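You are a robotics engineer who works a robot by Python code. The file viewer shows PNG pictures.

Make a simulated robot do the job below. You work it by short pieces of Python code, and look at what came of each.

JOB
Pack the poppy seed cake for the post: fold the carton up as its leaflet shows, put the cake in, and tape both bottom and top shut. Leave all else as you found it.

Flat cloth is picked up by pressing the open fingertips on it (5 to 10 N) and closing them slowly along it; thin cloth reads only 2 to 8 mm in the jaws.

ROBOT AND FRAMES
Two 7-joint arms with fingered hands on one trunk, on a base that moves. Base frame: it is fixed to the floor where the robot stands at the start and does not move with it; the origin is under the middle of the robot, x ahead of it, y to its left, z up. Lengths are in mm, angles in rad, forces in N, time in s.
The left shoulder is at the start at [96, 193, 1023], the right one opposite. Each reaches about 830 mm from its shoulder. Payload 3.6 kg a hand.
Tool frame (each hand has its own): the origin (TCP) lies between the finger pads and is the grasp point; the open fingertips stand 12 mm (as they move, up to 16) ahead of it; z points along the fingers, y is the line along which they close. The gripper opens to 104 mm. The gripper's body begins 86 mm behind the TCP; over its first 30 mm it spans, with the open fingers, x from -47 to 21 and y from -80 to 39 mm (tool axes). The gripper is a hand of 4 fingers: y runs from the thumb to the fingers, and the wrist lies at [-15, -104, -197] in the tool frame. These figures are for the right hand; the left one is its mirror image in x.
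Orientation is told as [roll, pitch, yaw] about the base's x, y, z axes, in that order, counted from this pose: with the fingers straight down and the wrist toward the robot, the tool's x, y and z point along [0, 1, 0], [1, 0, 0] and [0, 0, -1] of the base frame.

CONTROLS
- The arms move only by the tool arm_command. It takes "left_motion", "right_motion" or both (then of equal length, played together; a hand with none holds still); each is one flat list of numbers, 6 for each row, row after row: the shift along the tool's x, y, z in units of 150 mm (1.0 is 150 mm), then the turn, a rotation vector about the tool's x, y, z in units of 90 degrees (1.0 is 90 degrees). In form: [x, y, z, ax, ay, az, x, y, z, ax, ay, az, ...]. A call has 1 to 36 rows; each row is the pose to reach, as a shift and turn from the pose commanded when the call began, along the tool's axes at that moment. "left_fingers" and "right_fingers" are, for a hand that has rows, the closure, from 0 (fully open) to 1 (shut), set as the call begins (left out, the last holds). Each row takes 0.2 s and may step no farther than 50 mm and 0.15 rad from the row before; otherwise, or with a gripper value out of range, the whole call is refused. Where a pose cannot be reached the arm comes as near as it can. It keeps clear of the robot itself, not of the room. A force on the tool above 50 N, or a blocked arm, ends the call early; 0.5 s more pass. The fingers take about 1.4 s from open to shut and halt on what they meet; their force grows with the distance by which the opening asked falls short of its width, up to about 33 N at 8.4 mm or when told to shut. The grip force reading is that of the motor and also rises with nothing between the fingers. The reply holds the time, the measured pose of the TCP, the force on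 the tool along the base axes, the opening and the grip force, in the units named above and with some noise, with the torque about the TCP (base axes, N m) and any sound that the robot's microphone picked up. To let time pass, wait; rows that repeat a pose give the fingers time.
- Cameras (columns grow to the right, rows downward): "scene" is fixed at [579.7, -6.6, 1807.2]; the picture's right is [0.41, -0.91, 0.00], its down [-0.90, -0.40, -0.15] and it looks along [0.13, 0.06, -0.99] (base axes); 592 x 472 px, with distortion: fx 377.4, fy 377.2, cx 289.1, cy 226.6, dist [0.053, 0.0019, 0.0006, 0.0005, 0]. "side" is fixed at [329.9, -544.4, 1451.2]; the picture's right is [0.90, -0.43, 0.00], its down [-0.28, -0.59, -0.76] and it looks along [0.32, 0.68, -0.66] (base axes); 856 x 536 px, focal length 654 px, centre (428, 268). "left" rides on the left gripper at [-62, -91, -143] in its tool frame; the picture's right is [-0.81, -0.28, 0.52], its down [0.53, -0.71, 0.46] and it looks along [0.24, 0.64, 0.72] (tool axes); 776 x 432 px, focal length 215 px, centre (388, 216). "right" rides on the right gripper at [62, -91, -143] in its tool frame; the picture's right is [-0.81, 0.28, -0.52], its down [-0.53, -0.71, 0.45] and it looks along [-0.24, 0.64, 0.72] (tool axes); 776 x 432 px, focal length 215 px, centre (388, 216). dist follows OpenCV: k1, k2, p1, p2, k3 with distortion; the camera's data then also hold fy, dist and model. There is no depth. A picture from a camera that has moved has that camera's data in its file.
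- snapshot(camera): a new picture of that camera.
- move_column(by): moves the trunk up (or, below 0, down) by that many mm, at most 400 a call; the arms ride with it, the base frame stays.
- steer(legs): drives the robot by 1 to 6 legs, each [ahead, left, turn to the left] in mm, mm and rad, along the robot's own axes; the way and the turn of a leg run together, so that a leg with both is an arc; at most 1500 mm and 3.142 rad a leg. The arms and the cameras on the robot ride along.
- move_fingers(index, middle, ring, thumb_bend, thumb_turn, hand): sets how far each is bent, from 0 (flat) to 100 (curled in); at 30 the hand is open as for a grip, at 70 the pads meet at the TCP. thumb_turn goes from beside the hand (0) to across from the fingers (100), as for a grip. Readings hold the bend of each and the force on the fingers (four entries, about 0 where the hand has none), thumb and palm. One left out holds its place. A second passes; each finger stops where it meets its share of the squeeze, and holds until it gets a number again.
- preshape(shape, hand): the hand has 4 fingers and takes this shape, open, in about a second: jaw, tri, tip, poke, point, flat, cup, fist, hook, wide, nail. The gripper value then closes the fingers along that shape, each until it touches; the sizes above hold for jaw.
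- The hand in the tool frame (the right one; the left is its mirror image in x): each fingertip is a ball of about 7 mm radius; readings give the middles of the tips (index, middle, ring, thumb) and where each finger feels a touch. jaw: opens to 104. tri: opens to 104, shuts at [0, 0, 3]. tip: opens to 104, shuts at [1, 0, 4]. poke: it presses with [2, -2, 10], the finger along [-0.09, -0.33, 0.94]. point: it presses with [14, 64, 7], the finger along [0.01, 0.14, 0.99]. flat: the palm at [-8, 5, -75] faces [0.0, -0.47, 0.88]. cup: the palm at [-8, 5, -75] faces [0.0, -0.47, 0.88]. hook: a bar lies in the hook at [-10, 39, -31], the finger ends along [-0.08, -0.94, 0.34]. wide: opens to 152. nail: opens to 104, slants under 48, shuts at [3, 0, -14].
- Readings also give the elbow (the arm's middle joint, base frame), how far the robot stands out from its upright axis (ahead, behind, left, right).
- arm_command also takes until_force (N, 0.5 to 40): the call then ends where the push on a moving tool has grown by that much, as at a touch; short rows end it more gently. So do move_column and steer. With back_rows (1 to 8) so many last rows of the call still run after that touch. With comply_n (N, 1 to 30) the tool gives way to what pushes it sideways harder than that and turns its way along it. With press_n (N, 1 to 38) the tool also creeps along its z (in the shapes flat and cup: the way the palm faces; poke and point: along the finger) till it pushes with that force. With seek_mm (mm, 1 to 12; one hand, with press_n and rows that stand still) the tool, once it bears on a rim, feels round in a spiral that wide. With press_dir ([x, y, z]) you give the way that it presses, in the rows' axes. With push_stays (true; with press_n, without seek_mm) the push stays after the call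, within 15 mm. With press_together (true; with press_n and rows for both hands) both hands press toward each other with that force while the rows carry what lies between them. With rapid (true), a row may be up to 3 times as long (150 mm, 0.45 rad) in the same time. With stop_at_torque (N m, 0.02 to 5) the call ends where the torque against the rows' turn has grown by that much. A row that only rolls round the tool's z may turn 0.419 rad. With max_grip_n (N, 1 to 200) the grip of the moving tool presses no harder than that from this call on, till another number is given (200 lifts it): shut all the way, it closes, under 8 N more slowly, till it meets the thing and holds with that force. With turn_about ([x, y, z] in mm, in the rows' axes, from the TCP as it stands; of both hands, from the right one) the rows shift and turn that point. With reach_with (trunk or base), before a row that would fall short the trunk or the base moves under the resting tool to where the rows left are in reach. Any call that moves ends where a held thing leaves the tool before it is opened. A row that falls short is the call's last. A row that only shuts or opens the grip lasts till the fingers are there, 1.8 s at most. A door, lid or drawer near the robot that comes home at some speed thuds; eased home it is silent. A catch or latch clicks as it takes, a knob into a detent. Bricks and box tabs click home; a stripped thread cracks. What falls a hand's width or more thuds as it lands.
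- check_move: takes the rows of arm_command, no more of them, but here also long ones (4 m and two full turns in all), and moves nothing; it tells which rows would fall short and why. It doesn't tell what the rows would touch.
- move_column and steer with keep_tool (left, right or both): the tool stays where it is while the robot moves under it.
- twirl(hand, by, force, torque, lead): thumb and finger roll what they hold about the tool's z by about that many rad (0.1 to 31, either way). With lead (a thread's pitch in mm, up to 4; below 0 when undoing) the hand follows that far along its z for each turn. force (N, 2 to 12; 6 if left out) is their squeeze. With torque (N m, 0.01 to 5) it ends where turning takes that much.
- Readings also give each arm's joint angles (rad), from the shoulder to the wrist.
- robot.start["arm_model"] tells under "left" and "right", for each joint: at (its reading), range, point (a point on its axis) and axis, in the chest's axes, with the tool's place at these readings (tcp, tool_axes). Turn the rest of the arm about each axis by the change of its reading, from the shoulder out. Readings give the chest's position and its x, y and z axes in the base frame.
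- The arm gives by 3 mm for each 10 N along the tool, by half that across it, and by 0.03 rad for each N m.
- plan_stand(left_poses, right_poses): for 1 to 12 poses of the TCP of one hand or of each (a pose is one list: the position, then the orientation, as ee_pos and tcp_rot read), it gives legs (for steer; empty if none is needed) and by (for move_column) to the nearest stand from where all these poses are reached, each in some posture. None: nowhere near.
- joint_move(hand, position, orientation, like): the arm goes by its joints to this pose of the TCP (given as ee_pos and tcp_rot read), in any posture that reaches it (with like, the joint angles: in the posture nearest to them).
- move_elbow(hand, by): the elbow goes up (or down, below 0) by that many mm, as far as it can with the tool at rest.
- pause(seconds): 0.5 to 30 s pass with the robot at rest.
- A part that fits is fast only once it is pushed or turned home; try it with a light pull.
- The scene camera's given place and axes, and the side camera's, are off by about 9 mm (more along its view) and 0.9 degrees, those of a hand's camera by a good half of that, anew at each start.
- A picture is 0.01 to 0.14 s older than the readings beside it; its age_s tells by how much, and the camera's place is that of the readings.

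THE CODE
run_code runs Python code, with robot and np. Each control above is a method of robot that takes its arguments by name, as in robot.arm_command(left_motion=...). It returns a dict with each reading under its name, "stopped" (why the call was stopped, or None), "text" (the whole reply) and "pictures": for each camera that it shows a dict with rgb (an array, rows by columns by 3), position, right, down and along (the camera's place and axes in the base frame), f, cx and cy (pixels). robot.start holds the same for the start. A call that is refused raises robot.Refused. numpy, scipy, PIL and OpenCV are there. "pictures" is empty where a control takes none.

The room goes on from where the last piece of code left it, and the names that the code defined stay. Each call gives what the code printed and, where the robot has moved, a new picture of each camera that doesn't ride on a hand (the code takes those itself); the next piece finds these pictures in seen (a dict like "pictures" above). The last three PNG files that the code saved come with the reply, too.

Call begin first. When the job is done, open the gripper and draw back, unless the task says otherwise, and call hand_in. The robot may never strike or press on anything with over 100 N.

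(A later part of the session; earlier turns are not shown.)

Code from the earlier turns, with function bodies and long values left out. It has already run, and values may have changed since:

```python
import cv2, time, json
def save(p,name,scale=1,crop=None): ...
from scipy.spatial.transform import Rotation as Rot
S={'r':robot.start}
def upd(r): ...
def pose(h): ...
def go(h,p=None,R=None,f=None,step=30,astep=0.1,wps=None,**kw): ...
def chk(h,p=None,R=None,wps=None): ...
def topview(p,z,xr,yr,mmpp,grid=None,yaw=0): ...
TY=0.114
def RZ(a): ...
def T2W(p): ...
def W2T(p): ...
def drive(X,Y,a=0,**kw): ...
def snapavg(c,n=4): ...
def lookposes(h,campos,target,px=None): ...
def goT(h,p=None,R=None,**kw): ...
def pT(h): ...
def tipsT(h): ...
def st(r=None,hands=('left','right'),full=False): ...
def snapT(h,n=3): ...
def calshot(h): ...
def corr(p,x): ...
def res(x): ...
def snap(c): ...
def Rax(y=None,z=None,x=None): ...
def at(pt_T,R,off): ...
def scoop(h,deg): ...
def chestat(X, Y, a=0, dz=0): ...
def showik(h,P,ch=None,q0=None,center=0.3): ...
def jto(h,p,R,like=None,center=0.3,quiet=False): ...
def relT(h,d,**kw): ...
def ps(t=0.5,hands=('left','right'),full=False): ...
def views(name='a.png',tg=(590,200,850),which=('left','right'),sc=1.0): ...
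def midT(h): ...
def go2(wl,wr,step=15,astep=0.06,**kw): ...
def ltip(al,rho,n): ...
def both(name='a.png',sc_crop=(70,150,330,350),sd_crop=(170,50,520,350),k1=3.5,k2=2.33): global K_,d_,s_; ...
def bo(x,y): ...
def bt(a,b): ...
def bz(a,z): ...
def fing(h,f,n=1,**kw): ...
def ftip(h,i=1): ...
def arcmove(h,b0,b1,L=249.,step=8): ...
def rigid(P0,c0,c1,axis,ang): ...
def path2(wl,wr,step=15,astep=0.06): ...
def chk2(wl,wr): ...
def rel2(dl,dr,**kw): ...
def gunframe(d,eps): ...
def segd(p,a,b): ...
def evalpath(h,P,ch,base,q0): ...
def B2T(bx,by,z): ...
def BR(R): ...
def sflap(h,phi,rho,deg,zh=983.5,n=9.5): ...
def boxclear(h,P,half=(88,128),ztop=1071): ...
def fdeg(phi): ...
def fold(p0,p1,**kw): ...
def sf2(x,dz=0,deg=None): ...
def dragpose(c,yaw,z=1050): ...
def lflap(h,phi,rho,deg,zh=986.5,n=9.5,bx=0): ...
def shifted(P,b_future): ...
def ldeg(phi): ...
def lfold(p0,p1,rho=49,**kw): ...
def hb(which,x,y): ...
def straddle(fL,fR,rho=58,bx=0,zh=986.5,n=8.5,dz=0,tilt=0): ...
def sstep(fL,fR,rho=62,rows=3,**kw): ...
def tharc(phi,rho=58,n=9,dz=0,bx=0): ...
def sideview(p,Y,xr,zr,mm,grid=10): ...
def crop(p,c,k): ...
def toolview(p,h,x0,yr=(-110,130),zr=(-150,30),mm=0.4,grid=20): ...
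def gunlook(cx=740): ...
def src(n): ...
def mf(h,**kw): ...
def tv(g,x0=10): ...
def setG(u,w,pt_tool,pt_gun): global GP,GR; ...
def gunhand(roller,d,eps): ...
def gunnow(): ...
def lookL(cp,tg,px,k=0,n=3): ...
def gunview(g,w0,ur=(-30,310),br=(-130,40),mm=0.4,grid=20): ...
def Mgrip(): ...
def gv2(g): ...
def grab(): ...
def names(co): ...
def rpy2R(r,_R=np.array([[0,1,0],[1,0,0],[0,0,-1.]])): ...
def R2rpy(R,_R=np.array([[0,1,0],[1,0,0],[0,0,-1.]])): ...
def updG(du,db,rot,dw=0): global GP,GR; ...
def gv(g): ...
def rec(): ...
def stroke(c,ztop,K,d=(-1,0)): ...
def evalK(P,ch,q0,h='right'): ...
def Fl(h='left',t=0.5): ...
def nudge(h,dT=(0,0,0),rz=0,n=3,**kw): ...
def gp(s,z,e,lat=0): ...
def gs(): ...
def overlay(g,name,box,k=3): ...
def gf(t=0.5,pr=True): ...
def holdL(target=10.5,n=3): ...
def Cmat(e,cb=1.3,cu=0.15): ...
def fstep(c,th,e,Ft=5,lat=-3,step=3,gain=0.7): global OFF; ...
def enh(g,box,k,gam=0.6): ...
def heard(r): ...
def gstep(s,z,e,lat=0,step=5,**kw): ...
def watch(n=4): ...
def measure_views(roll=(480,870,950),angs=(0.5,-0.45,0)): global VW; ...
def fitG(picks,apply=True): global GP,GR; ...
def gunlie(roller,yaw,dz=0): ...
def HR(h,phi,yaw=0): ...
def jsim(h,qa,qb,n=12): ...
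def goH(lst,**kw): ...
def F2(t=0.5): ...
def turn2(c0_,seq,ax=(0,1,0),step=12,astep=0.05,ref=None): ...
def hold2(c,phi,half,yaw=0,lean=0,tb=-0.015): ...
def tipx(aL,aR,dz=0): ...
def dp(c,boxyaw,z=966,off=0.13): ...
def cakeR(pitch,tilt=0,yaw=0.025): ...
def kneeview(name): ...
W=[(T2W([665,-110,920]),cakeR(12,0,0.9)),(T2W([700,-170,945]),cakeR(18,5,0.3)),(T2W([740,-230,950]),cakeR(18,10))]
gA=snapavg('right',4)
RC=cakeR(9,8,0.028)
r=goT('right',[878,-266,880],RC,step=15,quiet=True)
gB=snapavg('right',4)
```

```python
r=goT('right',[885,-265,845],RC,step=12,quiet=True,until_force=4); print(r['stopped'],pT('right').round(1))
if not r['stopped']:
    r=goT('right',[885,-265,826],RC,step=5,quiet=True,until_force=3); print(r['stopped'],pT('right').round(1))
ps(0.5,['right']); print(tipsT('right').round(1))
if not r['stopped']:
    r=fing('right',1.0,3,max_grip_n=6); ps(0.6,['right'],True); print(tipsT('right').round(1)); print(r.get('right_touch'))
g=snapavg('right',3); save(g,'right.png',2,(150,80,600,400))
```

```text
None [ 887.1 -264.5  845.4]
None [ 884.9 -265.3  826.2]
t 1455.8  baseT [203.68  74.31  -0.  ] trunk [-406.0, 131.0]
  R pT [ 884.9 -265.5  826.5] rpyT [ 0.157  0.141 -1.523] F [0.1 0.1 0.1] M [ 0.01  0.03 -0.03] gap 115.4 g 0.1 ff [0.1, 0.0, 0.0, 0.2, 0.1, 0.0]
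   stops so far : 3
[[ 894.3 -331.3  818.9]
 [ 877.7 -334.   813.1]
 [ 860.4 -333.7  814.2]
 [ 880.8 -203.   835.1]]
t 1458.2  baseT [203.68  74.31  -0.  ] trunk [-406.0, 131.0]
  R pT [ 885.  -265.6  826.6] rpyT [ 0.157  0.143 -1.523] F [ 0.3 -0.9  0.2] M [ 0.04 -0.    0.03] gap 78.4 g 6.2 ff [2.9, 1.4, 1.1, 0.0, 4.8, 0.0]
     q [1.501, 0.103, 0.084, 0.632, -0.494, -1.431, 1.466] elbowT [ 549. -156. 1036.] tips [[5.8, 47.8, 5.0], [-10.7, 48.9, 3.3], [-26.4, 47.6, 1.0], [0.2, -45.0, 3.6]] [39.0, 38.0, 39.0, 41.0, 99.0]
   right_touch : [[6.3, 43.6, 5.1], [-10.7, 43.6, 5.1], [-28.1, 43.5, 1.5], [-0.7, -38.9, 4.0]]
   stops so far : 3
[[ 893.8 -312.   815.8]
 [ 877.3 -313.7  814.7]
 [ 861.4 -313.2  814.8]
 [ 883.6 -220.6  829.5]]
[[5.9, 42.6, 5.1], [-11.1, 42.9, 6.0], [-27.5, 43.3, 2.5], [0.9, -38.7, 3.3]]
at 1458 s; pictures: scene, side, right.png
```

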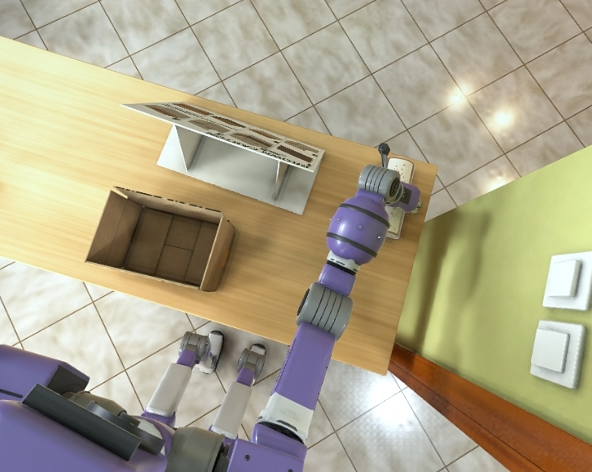

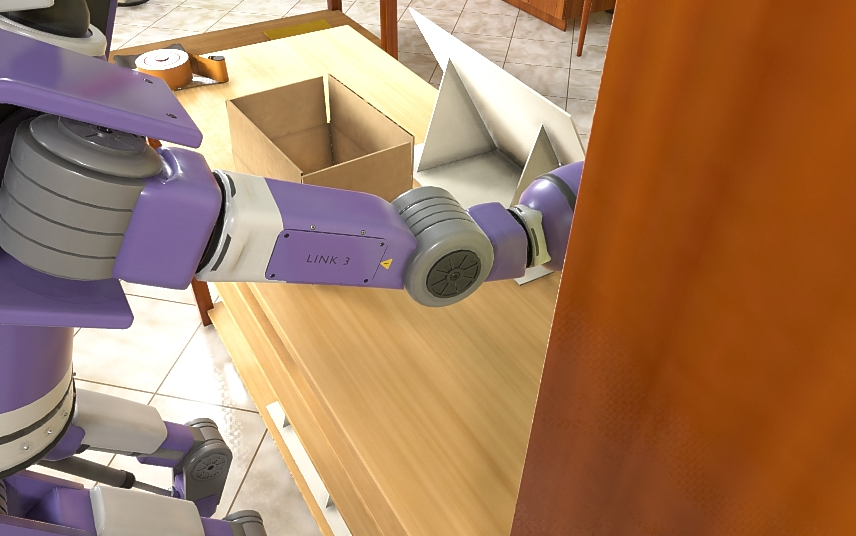

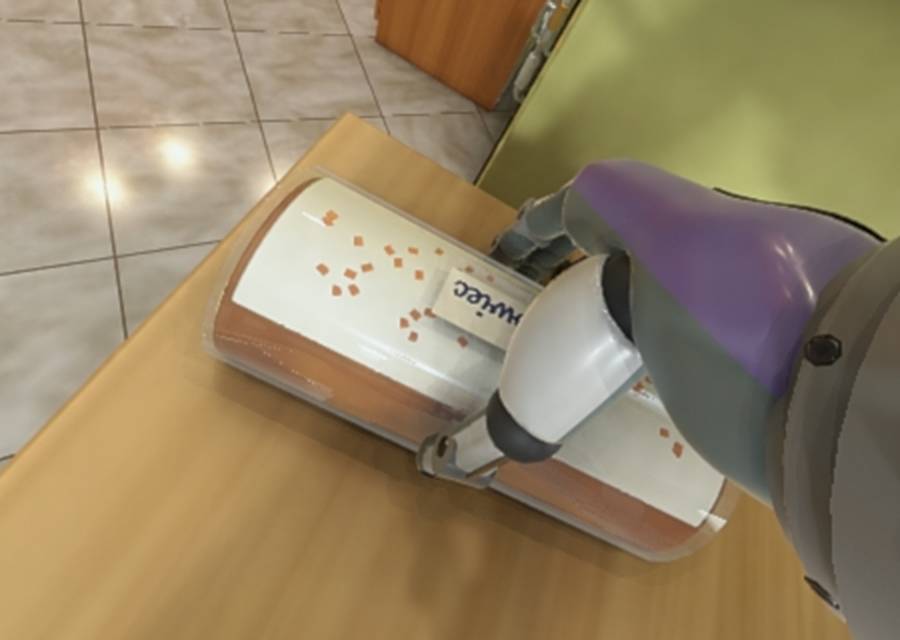

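```python
r=fing('right',1.0,3,max_grip_n=12); ps(0.5,['right'],True)
gH0=snapavg('right',3)
r=relT('right',[0,0,12],step=3,quiet=True); ps(1.0,['right'],True)
g=snapavg('right',3); save(np.hstack([gH0['rgb'][100:400,200:560],g['rgb'][100:400,200:560]]),'right.png',2)
```

```text
t 1459.6  baseT [203.68  74.31  -0.  ] trunk [-406.0, 131.0]
  R pT [ 885.2 -264.7  826.5] rpyT [ 0.157  0.141 -1.523] F [ 0.7 -1.   0.2] M [-0.01  0.01  0.03] gap 77.8 g 11.9 ff [6.0, 3.0, 1.5, 0.1, 10.1, 0.0]
     q [1.501, 0.103, 0.084, 0.632, -0.494, -1.431, 1.466] elbowT [ 549. -156. 1036.] tips [[5.5, 47.3, 3.5], [-10.2, 47.9, 4.2], [-28.3, 48.5, 0.3], [0.1, -44.0, 2.5]] [39.0, 38.0, 39.0, 42.0, 99.0]
   right_touch : [[5.6, 43.3, 5.7], [-10.4, 42.5, 4.7], [-28.1, 43.2, 2.1], [0.6, -39.0, 3.2]]
   stops so far : 3
t 1461.9  baseT [203.68  74.31  -0.  ] trunk [-406.0, 131.0]
  R pT [ 885.9 -262.6  835.8] rpyT [ 0.157  0.141 -1.523] F [-0.1  0.3 -5.8] M [-0.02  0.02  0.  ] gap 78.1 g 11.4 ff [6.0, 2.7, 0.9, 0.0, 9.1, 0.0]
     q [1.503, 0.099, 0.084, 0.668, -0.496, -1.466, 1.45] elbowT [ 551. -152. 1036.] tips [[5.5, 47.3, 3.5], [-10.2, 47.9, 4.2], [-28.3, 48.5, 0.3], [0.1, -43.4, 3.1]] [39.0, 38.0, 39.0, 42.0, 99.0]
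   right_touch : [[5.3, 42.5, 5.1], [-10.4, 43.0, 5.1], [-28.5, 42.5, 2.2], [-1.5, -37.5, 3.6]]
   stops so far : 3
at 1462 s; pictures: scene, side, right.png
```

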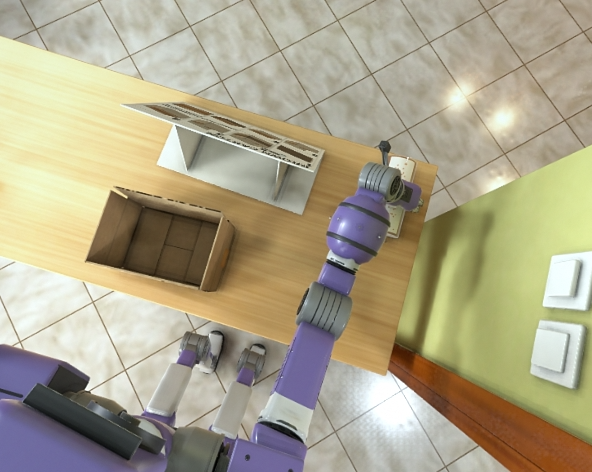

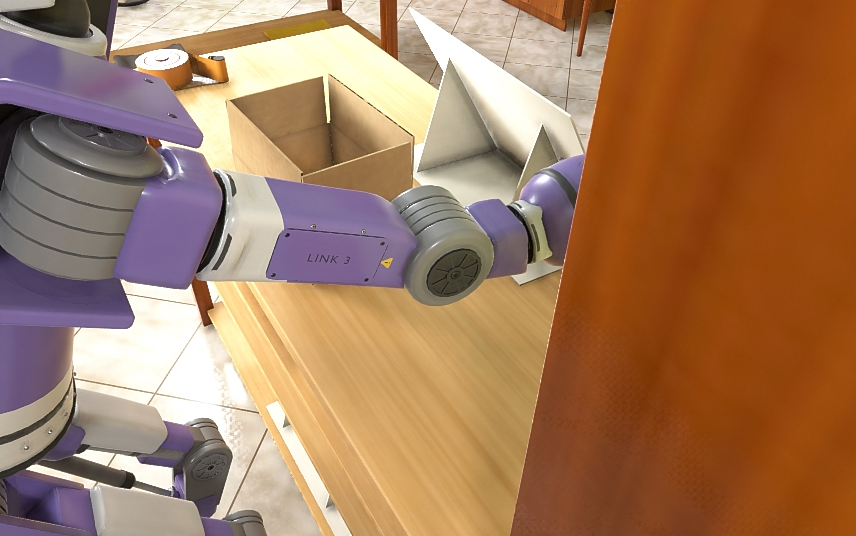

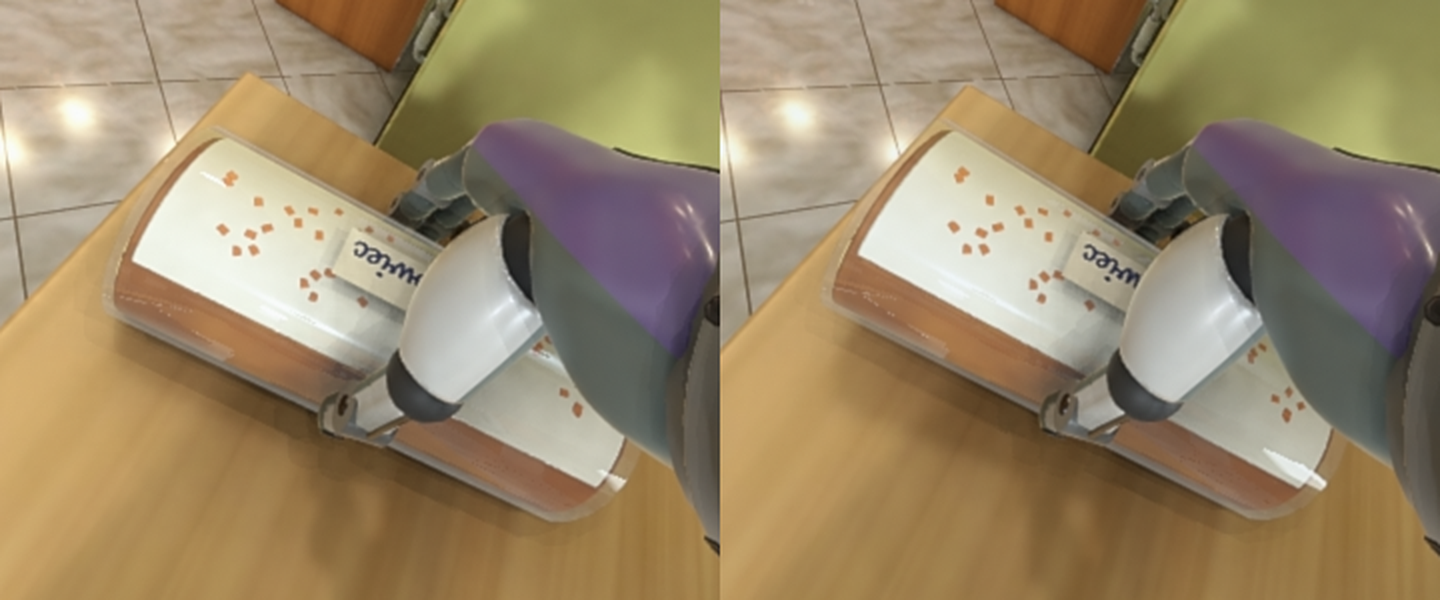

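```python
r=relT('right',[0,0,12],step=3,quiet=True); ps(1.0,['right'],True)
g1=snapavg('right',3); ps(2.0,['right']); g2=snapavg('right',3)
save(np.hstack([x['rgb'][100:400,200:560] for x in (g,g1,g2)]),'right.png',1.5)
```

```text
t 1464.1  baseT [203.68  74.31  -0.  ] trunk [-406.0, 131.0]
  R pT [ 886.5 -264.6  849.8] rpyT [ 0.157  0.141 -1.523] F [-0.1 -0.2 -5.4] M [-0.05  0.03  0.02] gap 76.6 g 12.1 ff [6.2, 2.7, 1.1, 0.0, 9.5, 0.1]
     q [1.508, 0.101, 0.084, 0.698, -0.494, -1.497, 1.431] elbowT [ 549. -154. 1038.] tips [[5.0, 46.9, 4.1], [-9.3, 46.7, 3.7], [-28.5, 46.5, -0.7], [0.1, -43.4, 3.1]] [39.0, 39.0, 41.0, 43.0, 99.0]
   right_touch : [[5.9, 42.9, 5.1], [-10.1, 42.0, 5.5], [-28.3, 41.5, 1.8], [0.2, -38.0, 3.5]]
   stops so far : 3
t 1466.1  baseT [203.68  74.31  -0.  ] trunk [-406.0, 131.0]
  R pT [ 886.5 -265.6  852.6] rpyT [ 0.159  0.136 -1.521] F [ 0.2 -1.3  1.1] M [-0.06  0.02 -0.03] gap 50.5 g 4.8 ff [2.0, 2.2, 0.0, 0.0, 2.4, 0.1]
   right_touch : [[5.0, 29.9, 7.8], [-14.2, 35.8, 8.9], None, [-1.7, -22.4, 7.6]]
   stops so far : 3
at 1466 s; pictures: scene, side, right.png
```

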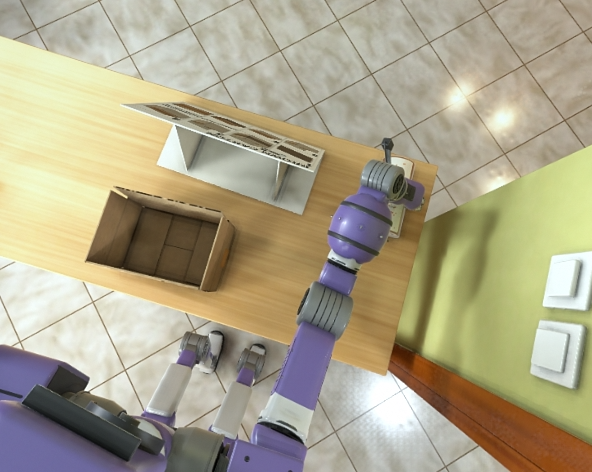

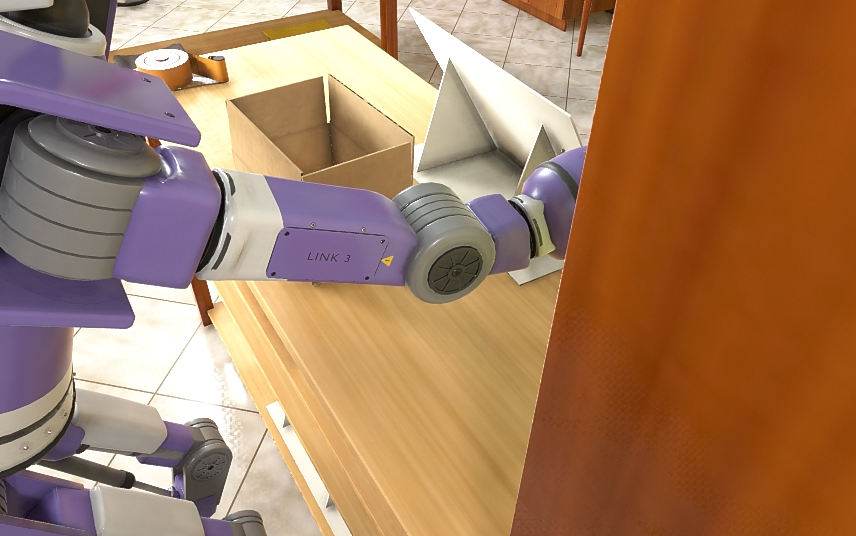

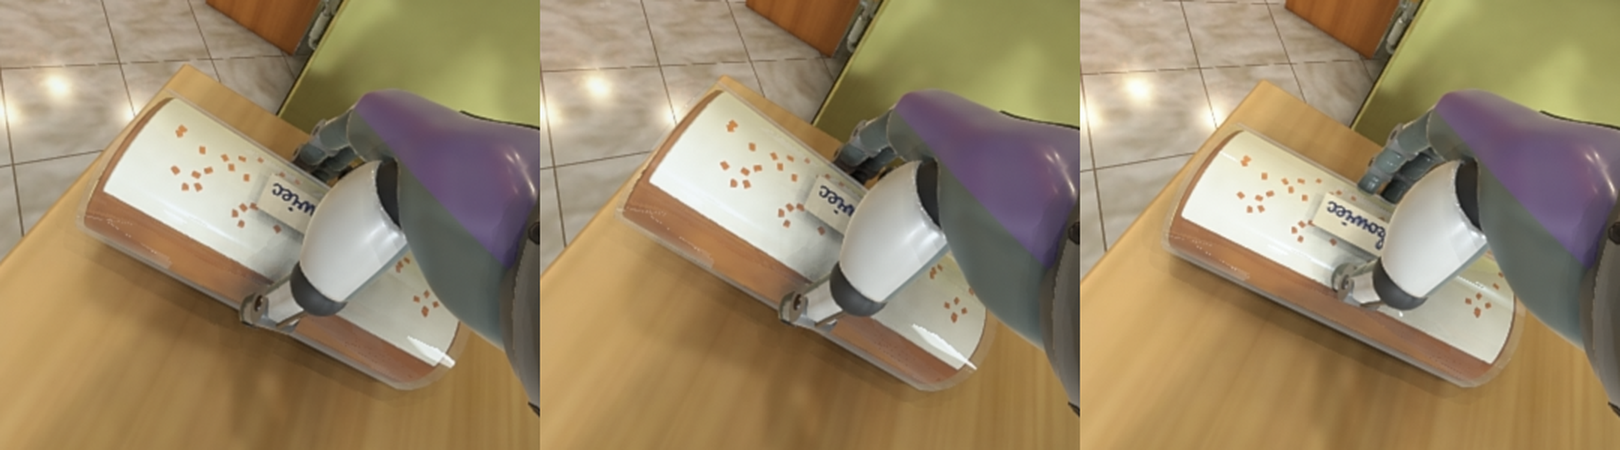

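```python
r=fing('right',0.0,4); 
mf('right',index=24,middle=24,ring=24,thumb_bend=26,thumb_turn=100)
RC=cakeR(9,4,0.028)
r=goT('right',[878,-266,878],RC,step=10,quiet=True)
ps(0.6,['right'],True); print(tipsT('right').round(1))
gC=snapavg('right',4); save(gC,'right.png',2,(150,80,600,400))
save(np.hstack([topview(g,860,(760,1000),(-330,-200),0.3,grid=20,yaw=TY) for g in (gB,gC)]),'tv.png')
```

```text
bend [28.0, 24.0, 24.0, 23.0, 97.0] ff [0.1, 0.1, 0.0, 0.2, 0.0, 0.0] tips [[7.6, 60.6, 2.6], [-12.7, 69.2, 3.4], [-28.5, 67.2, -2.5], [-0.1, -63.3, -0.8]] F [ 0.4 -0.9  0.3] M [-0.02, 0.01, 0.01] None
t 1474.9  baseT [203.68  74.31  -0.  ] trunk [-408.0, 128.0]
  R pT [ 874.9 -264.4  876.2] rpyT [ 0.158  0.069 -1.534] F [-0.2 -0.   0.1] M [ 0.03 -0.    0.01] gap 112.7 g 0.2 ff [0.0, 0.0, 0.0, 0.0, 0.0, 0.0]
     q [1.463, 0.089, 0.049, 0.859, -0.541, -1.6, 1.405] elbowT [ 542. -148. 1027.] tips [[6.6, 64.8, -0.3], [-12.7, 69.2, 3.4], [-28.5, 67.2, -2.5], [-0.1, -63.3, -0.8]] [25.0, 24.0, 24.0, 22.0, 97.0]
   stops so far : 3
[[ 883.7 -328.9  873.1]
 [ 865.4 -333.5  866.1]
 [ 848.8 -332.3  869.6]
 [ 872.4 -201.4  881.3]]
at 1475 s; pictures: scene, side, right.png, tv.png
```

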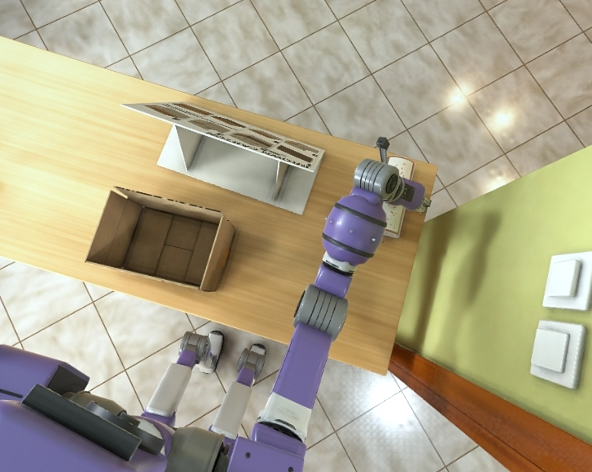

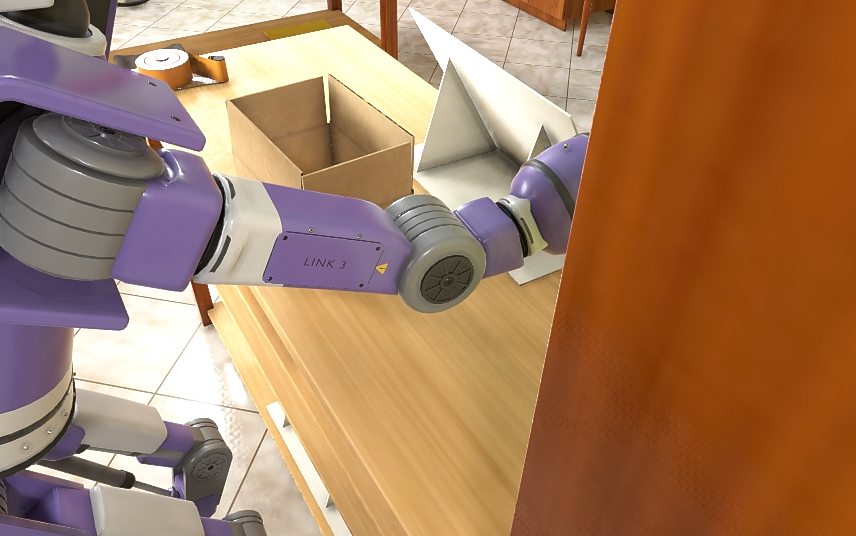

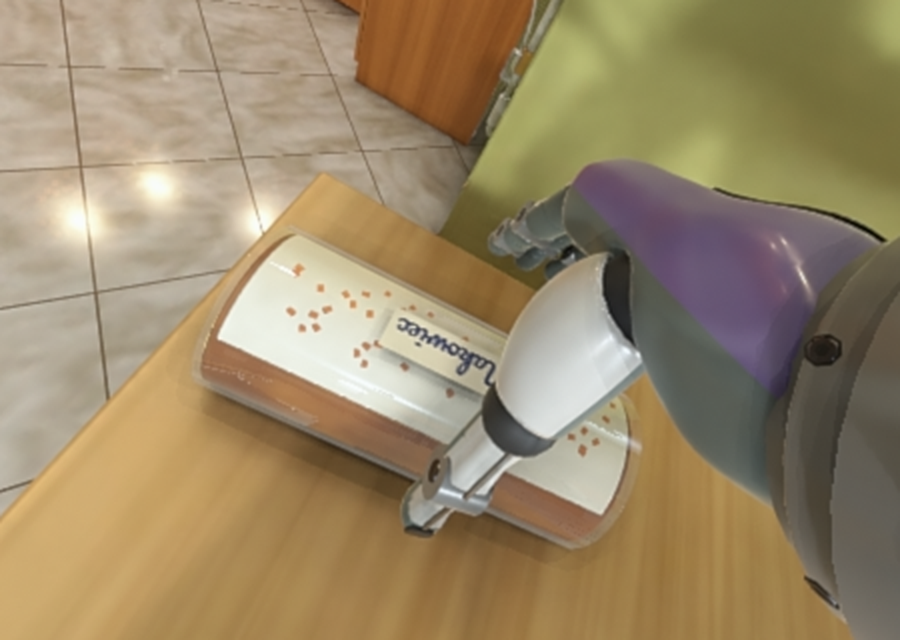

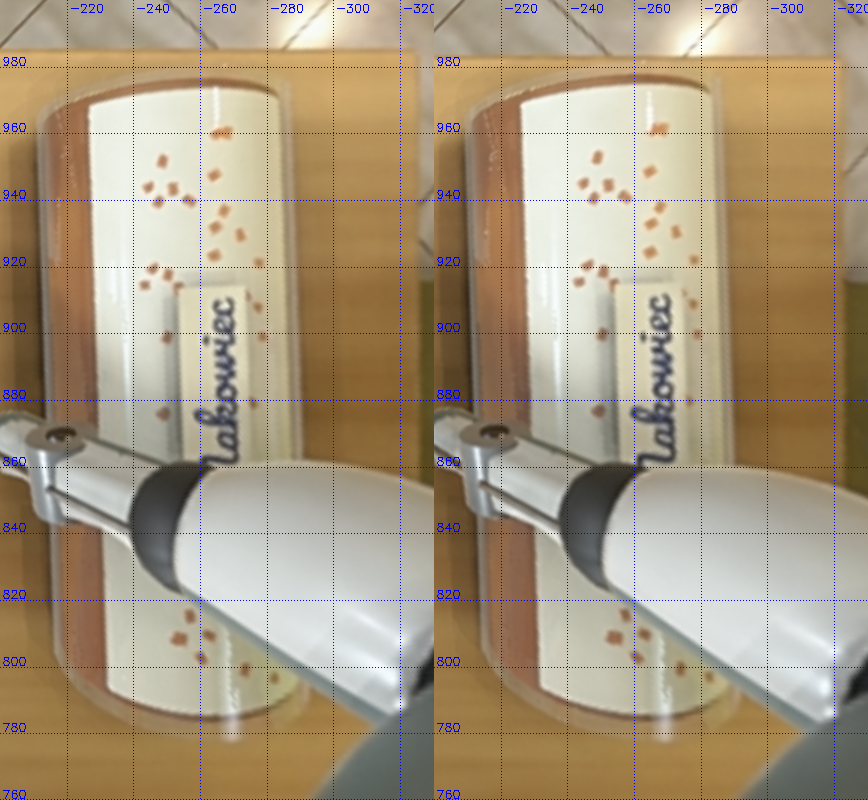

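```python
r=goT('right',[881,-264.5,835],RC,step=12,quiet=True,until_force=4); print(r['stopped'],pT('right').round(1))
r=goT('right',[881,-264.5,818.5],RC,step=4,quiet=True,until_force=3); print(r['stopped'],pT('right').round(1))
ps(0.5,['right']); print(tipsT('right').round(1))
r=fing('right',1.0,3,max_grip_n=6); r=fing('right',1.0,3,max_grip_n=18); ps(0.6,['right'],True); print(tipsT('right').round(1))
gH0=snapavg('right',3); PH0=pose('right')
r=relT('right',[0,0,11],step=3,quiet=True); G=[]
for i in range(3):
    ps(1.5,['right']); G.append(snapavg('right',2))
save(np.hstack([x['rgb'][100:400,200:560] for x in (gH0,G[0],G[2])]),'right.png',1.5)
```

```text
None [ 882.1 -266.   833.4]
None [ 882.  -263.6  819.7]
t 1478.7  baseT [203.68  74.31  -0.  ] trunk [-408.0, 128.0]
  R pT [ 882.  -263.5  819.7] rpyT [ 0.156  0.072 -1.523] F [ 0.2 -0.   0. ] M [0. 0. 0.] gap 110.6 g 0.0 ff [0.1, 0.0, 0.0, 0.0, 0.1, 0.1]
   stops so far : 3
[[ 891.5 -326.5  815.3]
 [ 873.3 -332.7  809.4]
 [ 856.7 -331.7  812.9]
 [ 878.8 -200.5  825. ]]
t 1481.8  baseT [203.68  74.31  -0.  ] trunk [-408.0, 128.0]
  R pT [ 882.4 -262.4  819.2] rpyT [ 0.16   0.07  -1.522] F [-0.1  1.5  0.2] M [ 0.   -0.05  0.08] gap 81.9 g 18.4 ff [7.5, 6.0, 2.6, 0.0, 17.1, 0.0]
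     q [1.464, 0.086, 0.047, 0.658, -0.545, -1.428, 1.503] elbowT [ 542. -148. 1029.] tips [[5.7, 49.2, 4.9], [-10.7, 48.5, 4.0], [-27.8, 49.2, 0.3], [-0.1, -43.7, 3.2]] [35.0, 38.0, 38.0, 44.0, 99.0]
   right_touch : [[6.3, 44.6, 0.8], [-10.5, 44.1, 1.8], [-27.1, 44.4, 0.2], [1.0, -39.1, 3.1]]
   stops so far : 3
[[ 891.2 -310.8  811.8]
 [ 874.8 -310.8  810.2]
 [ 857.4 -312.4  811. ]
 [ 880.7 -218.6  819.1]]
t 1484.5  baseT [203.68  74.31  -0.  ] trunk [-408.0, 128.0]
  R pT [ 881.  -264.4  828.8] rpyT [ 0.157  0.071 -1.523] F [ 0.1  0.3 -6. ] M [ 0.01  0.01 -0.01] gap 82.0 g 17.3 ff [7.2, 6.9, 2.9, 0.1, 16.6, 0.1]
   right_touch : [[6.2, 43.5, 0.9], [-9.8, 43.9, 3.4], [-28.2, 43.8, -0.8], [-0.2, -39.6, 2.9]]
   stops so far : 3
t 1486.0  baseT [203.68  74.31  -0.  ] trunk [-408.0, 128.0]
  R pT [ 881.  -264.3  828.8] rpyT [ 0.157  0.071 -1.523] F [ 0.  -0.2 -6.1] M [-0.   -0.01  0.02] gap 82.0 g 18.6 ff [7.2, 6.9, 2.8, 0.0, 16.6, 0.0]
   right_touch : [[5.8, 43.7, 1.0], [-10.5, 44.0, 2.7], [-28.6, 43.6, -0.5], [0.2, -38.5, 3.6]]
   stops so far : 3
t 1487.5  baseT [203.68  74.31  -0.  ] trunk [-408.0, 128.0]
  R pT [ 881.  -264.3  828.8] rpyT [ 0.157  0.071 -1.523] F [ 0.   0.  -5.8] M [ 0.01 -0.01 -0.02] gap 79.8 g 17.9 ff [6.1, 6.9, 3.0, 0.0, 15.7, 0.1]
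   right_touch : [[6.5, 45.3, 4.2], [-10.4, 45.5, 4.1], [-28.0, 44.5, 0.4], [-0.8, -38.7, 3.1]]
   stops so far : 3
at 1488 s; pictures: scene, side, right.png
```

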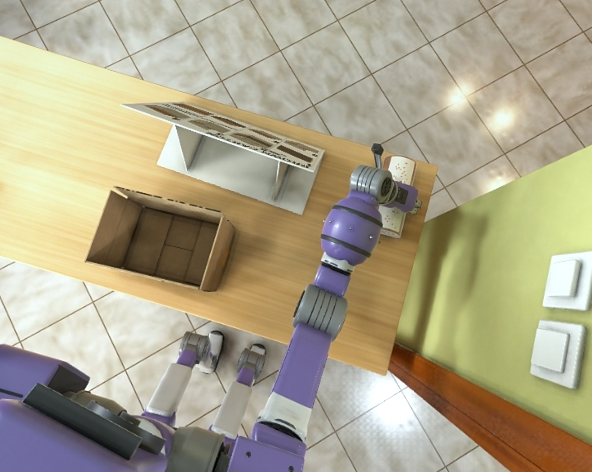

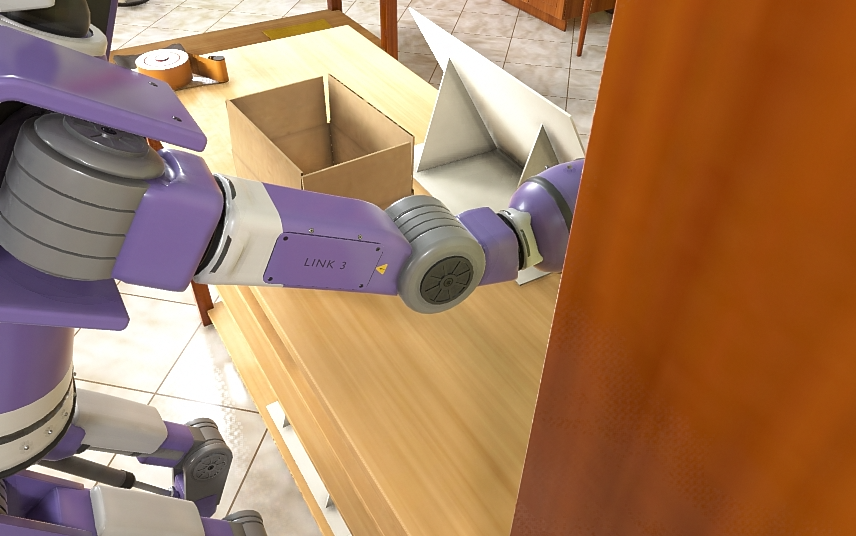

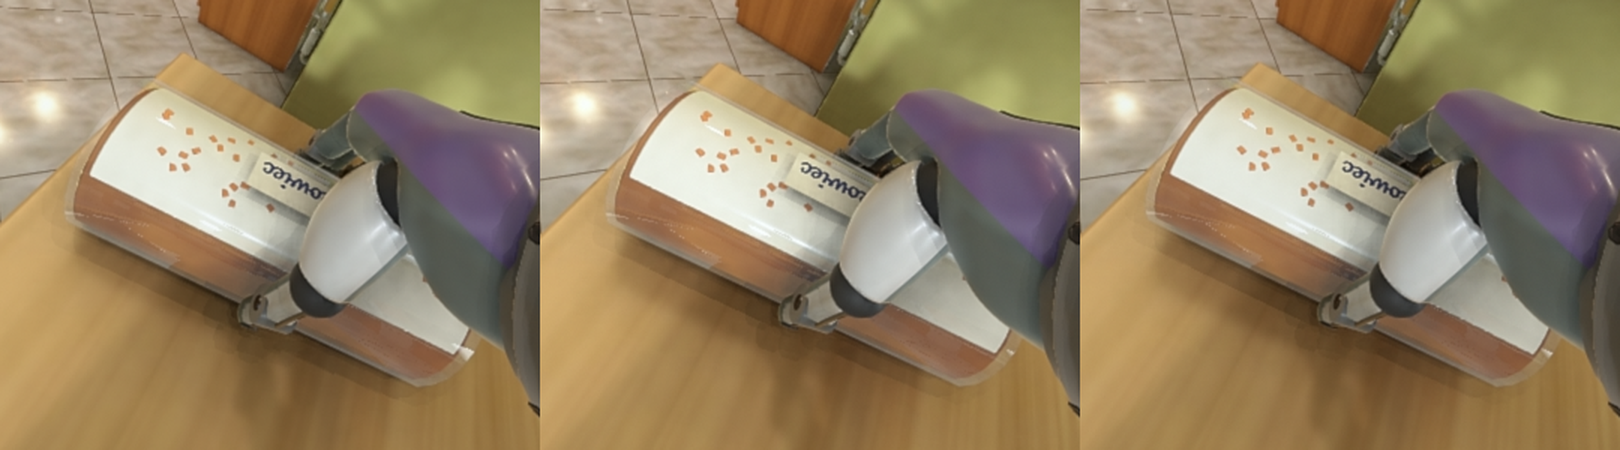

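```python
def trk(g0,g,boxes=((300,185,340,220),(365,200,400,235),(262,215,300,245))):
    a=cv2.cvtColor(g0['rgb'].astype(np.uint8),cv2.COLOR_RGB2GRAY).astype(np.float32); b=cv2.cvtColor(g['rgb'].astype(np.uint8),cv2.COLOR_RGB2GRAY).astype(np.float32); o=[]
    for x0,y0,x1,y1 in boxes:
        T=cv2.resize(a[y0:y1,x0:x1],None,fx=4,fy=4,interpolation=cv2.INTER_CUBIC); I=cv2.resize(b[y0-15:y1+15,x0-15:x1+15],None,fx=4,fy=4,interpolation=cv2.INTER_CUBIC)
        _,mx,_,loc=cv2.minMaxLoc(cv2.matchTemplate(I,T,cv2.TM_CCOEFF_NORMED)); o.append((loc[0]/4-15,loc[1]/4-15,round(mx,2)))
    return o
def cakechk(t=0.5):
    r=upd(robot.pause(seconds=t)); g=snapavg('right',2)
    print('t',r['time'],pT('right').round(1),'F',W2T(r['right_mean force']).round(1),'gap',r['right_finger_gap'],'ff',r['right_finger forces'][:5],'b',r['right_bend'],'px',trk(gH0,g)[:2]); return g
for x in G: print(trk(gH0,x))
for i in range(6): g=cakechk(2.0)
print(S['r']['right_fingertips'],S['r'].get('right_touch'))
save(np.hstack([x['rgb'][100:400,200:560] for x in (gH0,g)]),'right.png',2)
```

```text
[(-1.25, 0.75, 0.98), (-1.5, -0.25, 0.98), (-0.25, 1.0, 1.0)]
[(-1.25, 0.75, 0.98), (-1.5, -0.25, 0.98), (-0.25, 1.0, 1.0)]
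[(-0.25, -0.5, 0.98), (-0.5, -0.5, 0.98), (1.75, 0.0, 1.0)]
t 1489.5 [ 881.  -264.3  828.8] F [-0.1 -0.1 -6. ] gap 79.8 ff [6.2, 7.0, 2.9, 0.1, 15.7] b [37.0, 38.0, 38.0, 44.0, 99.0] px [(-0.25, -0.5, 0.98), (-0.5, -0.5, 0.98)]
t 1491.5 [ 881.  -264.3  828.8] F [-0.2 -0.1 -5.6] gap 79.9 ff [6.1, 6.8, 3.4, 0.0, 16.1] b [37.0, 38.0, 38.0, 44.0, 99.0] px [(-0.75, 0.25, 0.98), (-1.0, -0.25, 0.98)]
t 1493.5 [ 881.  -264.3  828.8] F [ 0.1 -0.1 -6.1] gap 79.9 ff [6.0, 6.9, 3.3, 0.0, 16.1] b [37.0, 38.0, 38.0, 44.0, 99.0] px [(-0.75, 0.25, 0.98), (-1.0, -0.25, 0.98)]
t 1495.5 [ 881.  -264.3  828.8] F [ 0.  -0.2 -6. ] gap 80.9 ff [5.6, 7.2, 3.5, 0.1, 15.7] b [36.0, 38.0, 38.0, 44.0, 99.0] px [(-1.75, 0.0, 0.97), (-2.25, -1.0, 0.98)]
t 1497.5 [ 881.  -264.3  828.8] F [-0.   0.  -5.9] gap 80.1 ff [5.0, 7.6, 2.9, 0.0, 15.1] b [36.0, 38.0, 38.0, 44.0, 99.0] px [(-0.75, 0.25, 0.98), (-1.0, -0.5, 0.98)]
t 1499.5 [ 881.  -264.3  828.8] F [ 0.1 -0.1 -5.8] gap 80.1 ff [5.1, 7.7, 2.9, 0.1, 15.3] b [36.0, 38.0, 38.0, 44.0, 99.0] px [(0.0, -0.75, 0.98), (-0.5, -0.75, 0.98)]
[[5.7, 50.0, 4.6], [-10.7, 48.5, 4.0], [-28.1, 48.3, 1.0], [1.2, -43.4, 2.8]] [[6.9, 45.3, 4.7], [-10.0, 45.7, 3.3], [-28.3, 43.6, 0.6], [0.2, -37.5, 3.8]]
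at 1500 s; pictures: scene, side, right.png
```

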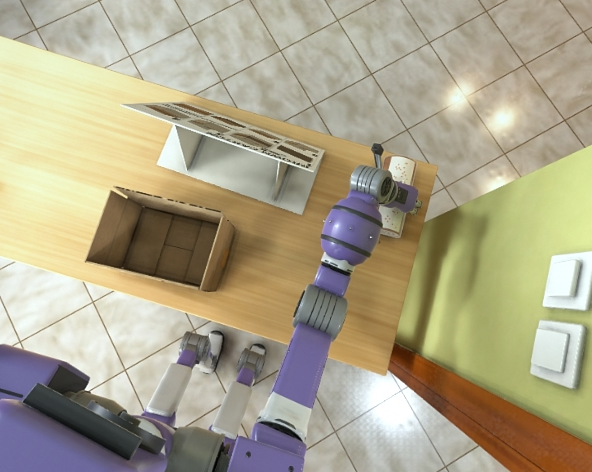

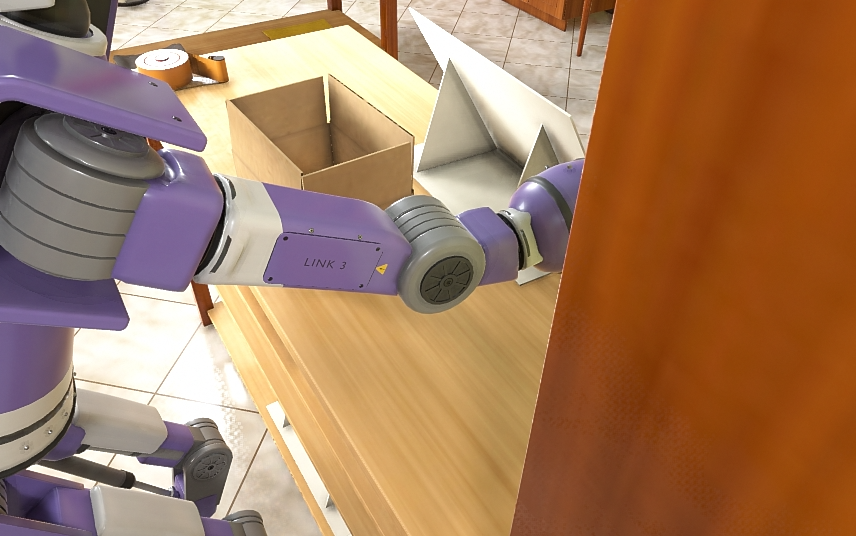

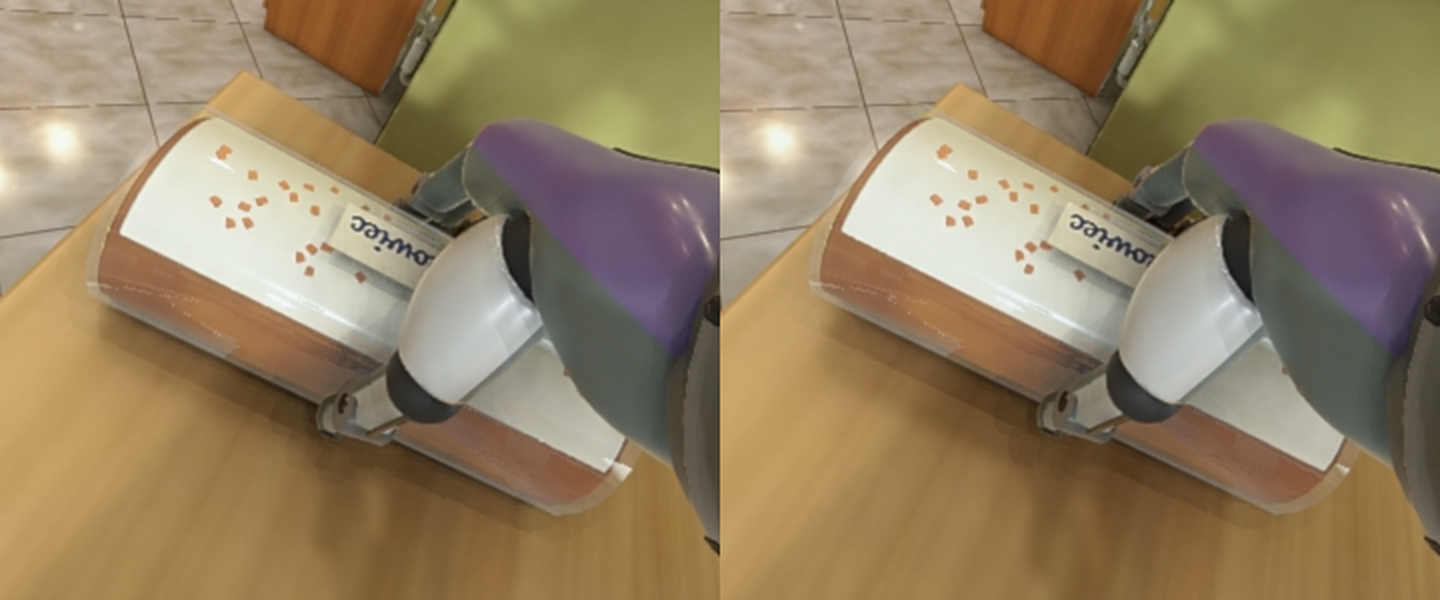

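```python
def cakeH(yaw,roll=0):
    # hand attitude for cake yaw; roll tips the cake about its long axis
    Ry=RZ(yaw); ax=T2W([np.cos(yaw),np.sin(yaw),0])
    return Rot.from_rotvec(ax*np.radians(roll)).as_matrix()@cakeR(9,4,yaw)
print(cakeH(0.028,6).round(2),'\n',cakeR(9,10,0.028).round(2))
q=showik('right',[(T2W([700,-200,835]),cakeH(0.028))])
q=showik('right',[(T2W([700,-200,835]),cakeH(0.028))],chestat(204,74,0,0),q)
q=showik('right',[(T2W([660,-130,835]),cakeH(0.028))],chestat(130,200,0,0),q)
q=showik('right',[(T2W([640,-110,835]),cakeH(y)) for y in (0.4,0.8,1.2,1.6)]+[(T2W([620,-60,z]),cakeH(1.6)) for z in (900,980,1030)]+[(T2W([595,y,1030]),cakeH(1.6)) for y in (50,150,234)]+[(T2W([595,234,z]),cakeH(1.6,6)) for z in (930,826)],chestat(130,200,0,0),q)
r=goT('right',[881,-264,835],step=3,quiet=True)
r=goT('right',[700,-205,835],RC,step=12,quiet=True); print(r['stopped'],W2T(r['right_elbow']).round()); g=cakechk()
r=upd(robot.move_column(by=128,keep_tool='right')); st(r,full=True); g=cakechk()
```

```text
[[ 0.98  0.15  0.13]
 [ 0.12 -0.97  0.19]
 [ 0.16 -0.17 -0.97]] 
 [[ 0.98  0.17  0.13]
 [ 0.14 -0.97  0.19]
 [ 0.16 -0.17 -0.97]]
r err 0.0 0.0 q [ 0.83 -0.19  0.14  1.86 -0.81 -1.82  1.13] elb [401. -61. 896.] wr [ 651. -111. 1034.]
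r err 0.0 0.0 q [ 0.55  0.01 -0.04  1.27 -0.56 -1.53  1.6 ] elb [ 361. -120. 1033.] wr [ 651. -111. 1034.]
r err 0.0 0.0 q [ 0.69  0.1  -0.    1.05 -0.48 -1.41  1.58] elb [ 323.  -25. 1058.] wr [ 611.  -41. 1034.]
r err 0.0 0.0 q [ 0.51  0.21 -0.12  1.33 -0.26 -1.35  1.31] elb [ 272.  -55. 1033.] wr [ 562.  -45. 1034.]
r err 0.0 0.0 q [ 0.46  0.4  -0.22  1.4   0.06 -1.18  1.02] elb [ 254. -107. 1042.] wr [ 543.  -80. 1034.]
r err 0.0 0.0 q [ 0.49  0.57 -0.35  1.36  0.43 -0.98  0.65] elb [ 253. -153. 1065.] wr [ 539. -121. 1034.]
r err 0.0 0.0 q [ 0.59  0.68 -0.49  1.23  0.88 -0.85  0.12] elb [ 268. -178. 1093.] wr [ 551. -159. 1034.]
r err 0.0 0.0 q [ 0.58  0.79 -0.57  1.6   0.79 -1.01  0.45] elb [ 257. -203. 1110.] wr [ 531. -109. 1099.]
r err 0.0 0.0 q [ 0.76  0.94 -0.68  1.75  0.91 -1.11  0.58] elb [ 271. -234. 1160.] wr [ 531. -109. 1179.]
r err 0.0 0.0 q [ 0.96  1.04 -0.83  1.81  1.02 -1.15  0.65] elb [ 280. -250. 1200.] wr [ 531. -109. 1229.]
r err 0.0 0.0 q [ 1.14  0.91 -1.11  1.99  0.85 -1.25  1.04] elb [ 323. -222. 1203.] wr [ 506.    1. 1229.]
r err 0.0 0.0 q [ 1.32  0.66 -1.34  1.94  0.78 -1.32  1.29] elb [ 384. -161. 1212.] wr [ 506.  101. 1229.]
r err 0.0 0.0 q [ 1.42  0.42 -1.46  1.81  0.76 -1.36  1.44] elb [ 422.  -92. 1223.] wr [ 506.  185. 1229.]
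r err 0.0 0.0 q [ 1.18  0.36 -1.41  1.59  0.67 -1.25  1.3 ] elb [ 400.  -74. 1159.] wr [ 527.  185. 1138.]
r err 0.0 0.0 q [ 0.94  0.26 -1.3   1.33  0.47 -1.06  1.17] elb [ 362.  -44. 1096.] wr [ 527.  185. 1034.]
None [ 399. -114.  891.]
t 1504.5 [ 700.1 -203.8  836.1] F [ 0.1  0.1 -5.7] gap 80.4 ff [5.2, 7.5, 3.2, 0.1, 15.7] b [36.0, 37.0, 38.0, 44.0, 99.0] px [(-1.25, 0.5, 0.96), (-1.75, -0.75, 0.97)]
t 1507.2  baseT [203.68  74.31  -0.  ] trunk [-536.0, 0.0]
  L pT [ 499.1  480.6 1317.5] rpyT [-0.04  -0.345 -0.588] F [-0.7 -0.1  0. ] M [-0.02 -0.01 -0.01] gap 83.5 g 0.1 ff [0.0, 0.0, 0.0, 0.1, 0.0, 0.0]
     q [0.298, 1.155, 0.892, 1.895, 1.836, -1.765, -0.229] elbowT [ 238.  562. 1214.] tips [[-6.3, 49.1, 5.1], [10.8, 48.4, 3.6], [28.5, 49.5, 0.5], [-1.0, -48.7, 3.6]] [38.0, 38.0, 38.0, 38.0, 99.0]
  R pT [ 700.3 -204.2  836.4] rpyT [ 0.151  0.072 -1.534] F [ 0.   0.3 -6.4] M [0.06 0.   0.02] gap 80.4 g 18.4 ff [5.2, 7.5, 3.5, 0.1, 15.7, 0.1]
     q [0.559, -0.01, 0.003, 1.21, -0.585, -1.492, 1.588] elbowT [ 360. -116. 1043.] tips [[5.7, 50.0, 4.6], [-10.7, 48.5, 4.0], [-27.9, 48.4, 0.3], [1.0, -43.3, 2.5]] [36.0, 37.0, 38.0, 44.0, 99.0]
   right_touch : [[5.4, 44.4, 4.5], [-10.0, 45.6, 1.8], [-28.2, 45.5, -0.3], [-0.2, -39.1, 4.6]]
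   stops so far : 3
t 1507.7 [ 700.2 -204.4  836.3] F [ 0.1 -0.1 -6. ] gap 80.4 ff [5.2, 7.4, 3.6, 0.0, 15.7] b [36.0, 37.0, 38.0, 44.0, 99.0] px [(-1.75, -0.5, 0.96), (-2.75, -1.5, 0.95)]
at 1508 s; pictures: scene, side
```

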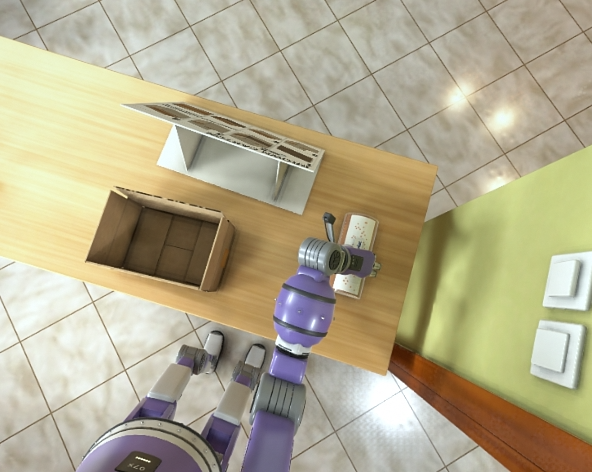

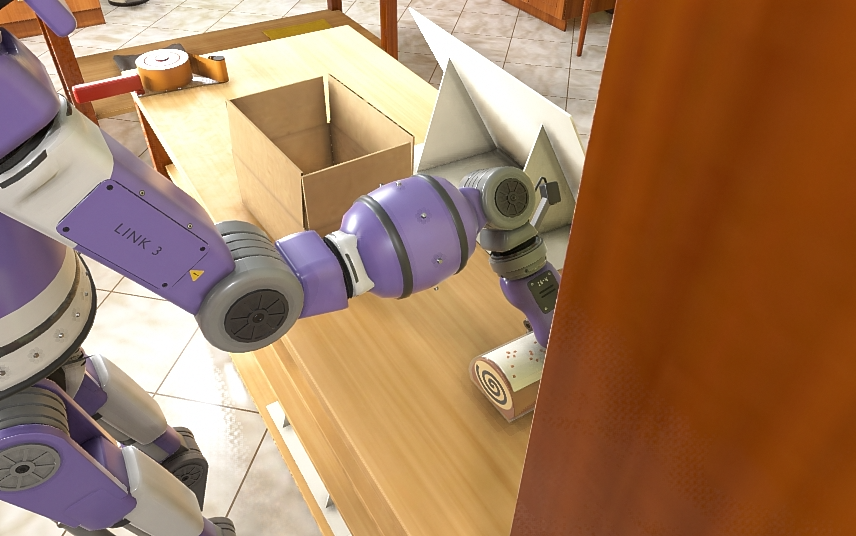

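```python
r=goT('right',[650,-130,836],cakeH(0.5),step=12,astep=0.05,quiet=True); print(r['stopped'],W2T(r['right_elbow']).round()); g=cakechk()
r=drive(140,200,0,keep_tool='right'); g=cakechk(); print(W2T(S['r']['right_elbow']).round())
if not r['stopped']:
    r=goT('right',[620,-60,836],cakeH(1.62),step=12,astep=0.05,quiet=True); print(r['stopped'],W2T(r['right_elbow']).round()); g=cakechk()
o=lookposes('left',T2W([470,560,1060]),T2W([560,234,950]),(500,200))
for x in o[:6]: print(round(x[0],2),'tcp',W2T(x[1]).round(),x[3].round(2),'elb',W2T(x[4][3]).round(),'wr',W2T(x[4][5]).round())
save(g,'right.png')
```

```text
None [ 297. -178. 1022.]
t 1511.3 [ 652.3 -130.3  835.5] F [-0.   0.2 -5.9] gap 80.2 ff [5.3, 7.7, 3.3, 0.1, 16.1] b [36.0, 37.0, 38.0, 44.0, 99.0] px [(-4.25, 1.25, 0.93), (-5.25, -1.5, 0.91)]
drive None [136.981 195.084  -0.001]
t 1515.5 [ 650.2 -133.   835.4] F [ 0.   0.1 -5.8] gap 80.1 ff [5.1, 8.3, 3.0, 0.0, 16.0] b [36.0, 38.0, 38.0, 44.0, 99.0] px [(-4.75, 1.0, 0.93), (-6.0, -2.0, 0.92)]
[ 275. -105. 1053.]
None [ 249. -174. 1080.]
t 1521.8 [619.7 -58.8 835.5] F [-0.2 -0.1 -6.2] gap 81.4 ff [4.8, 7.8, 3.6, 0.0, 15.8] b [36.0, 37.0, 38.0, 44.0, 98.0] px [(-7.25, 2.0, 0.88), (-9.75, -2.5, 0.77)]
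0.51 tcp [590. 453. 978.] [ 0.4   0.49  0.22  1.28  1.65 -1.43 -1.02] elb [ 244.  541. 1059.] wr [ 514.  644. 1066.]
0.51 tcp [595. 450. 989.] [ 0.41  0.48  0.22  1.3   1.67 -1.44 -1.12] elb [ 246.  540. 1060.] wr [ 516.  642. 1074.]
0.55 tcp [582. 455. 966.] [ 0.39  0.49  0.22  1.26  1.63 -1.43 -0.9 ] elb [ 240.  542. 1059.] wr [ 510.  646. 1057.]
0.55 tcp [ 598.  447. 1002.] [ 0.42  0.48  0.23  1.33  1.69 -1.45 -1.24] elb [ 247.  539. 1059.] wr [ 517.  639. 1084.]
0.62 tcp [574. 456. 955.] [ 0.37  0.49  0.21  1.25  1.61 -1.43 -0.77] elb [ 236.  543. 1057.] wr [ 505.  647. 1048.]
0.63 tcp [ 600.  443. 1016.] [ 0.42  0.47  0.25  1.37  1.71 -1.46 -1.35] elb [ 247.  536. 1058.] wr [ 517.  636. 1093.]
at 1522 s; pictures: scene, side, right.png
```

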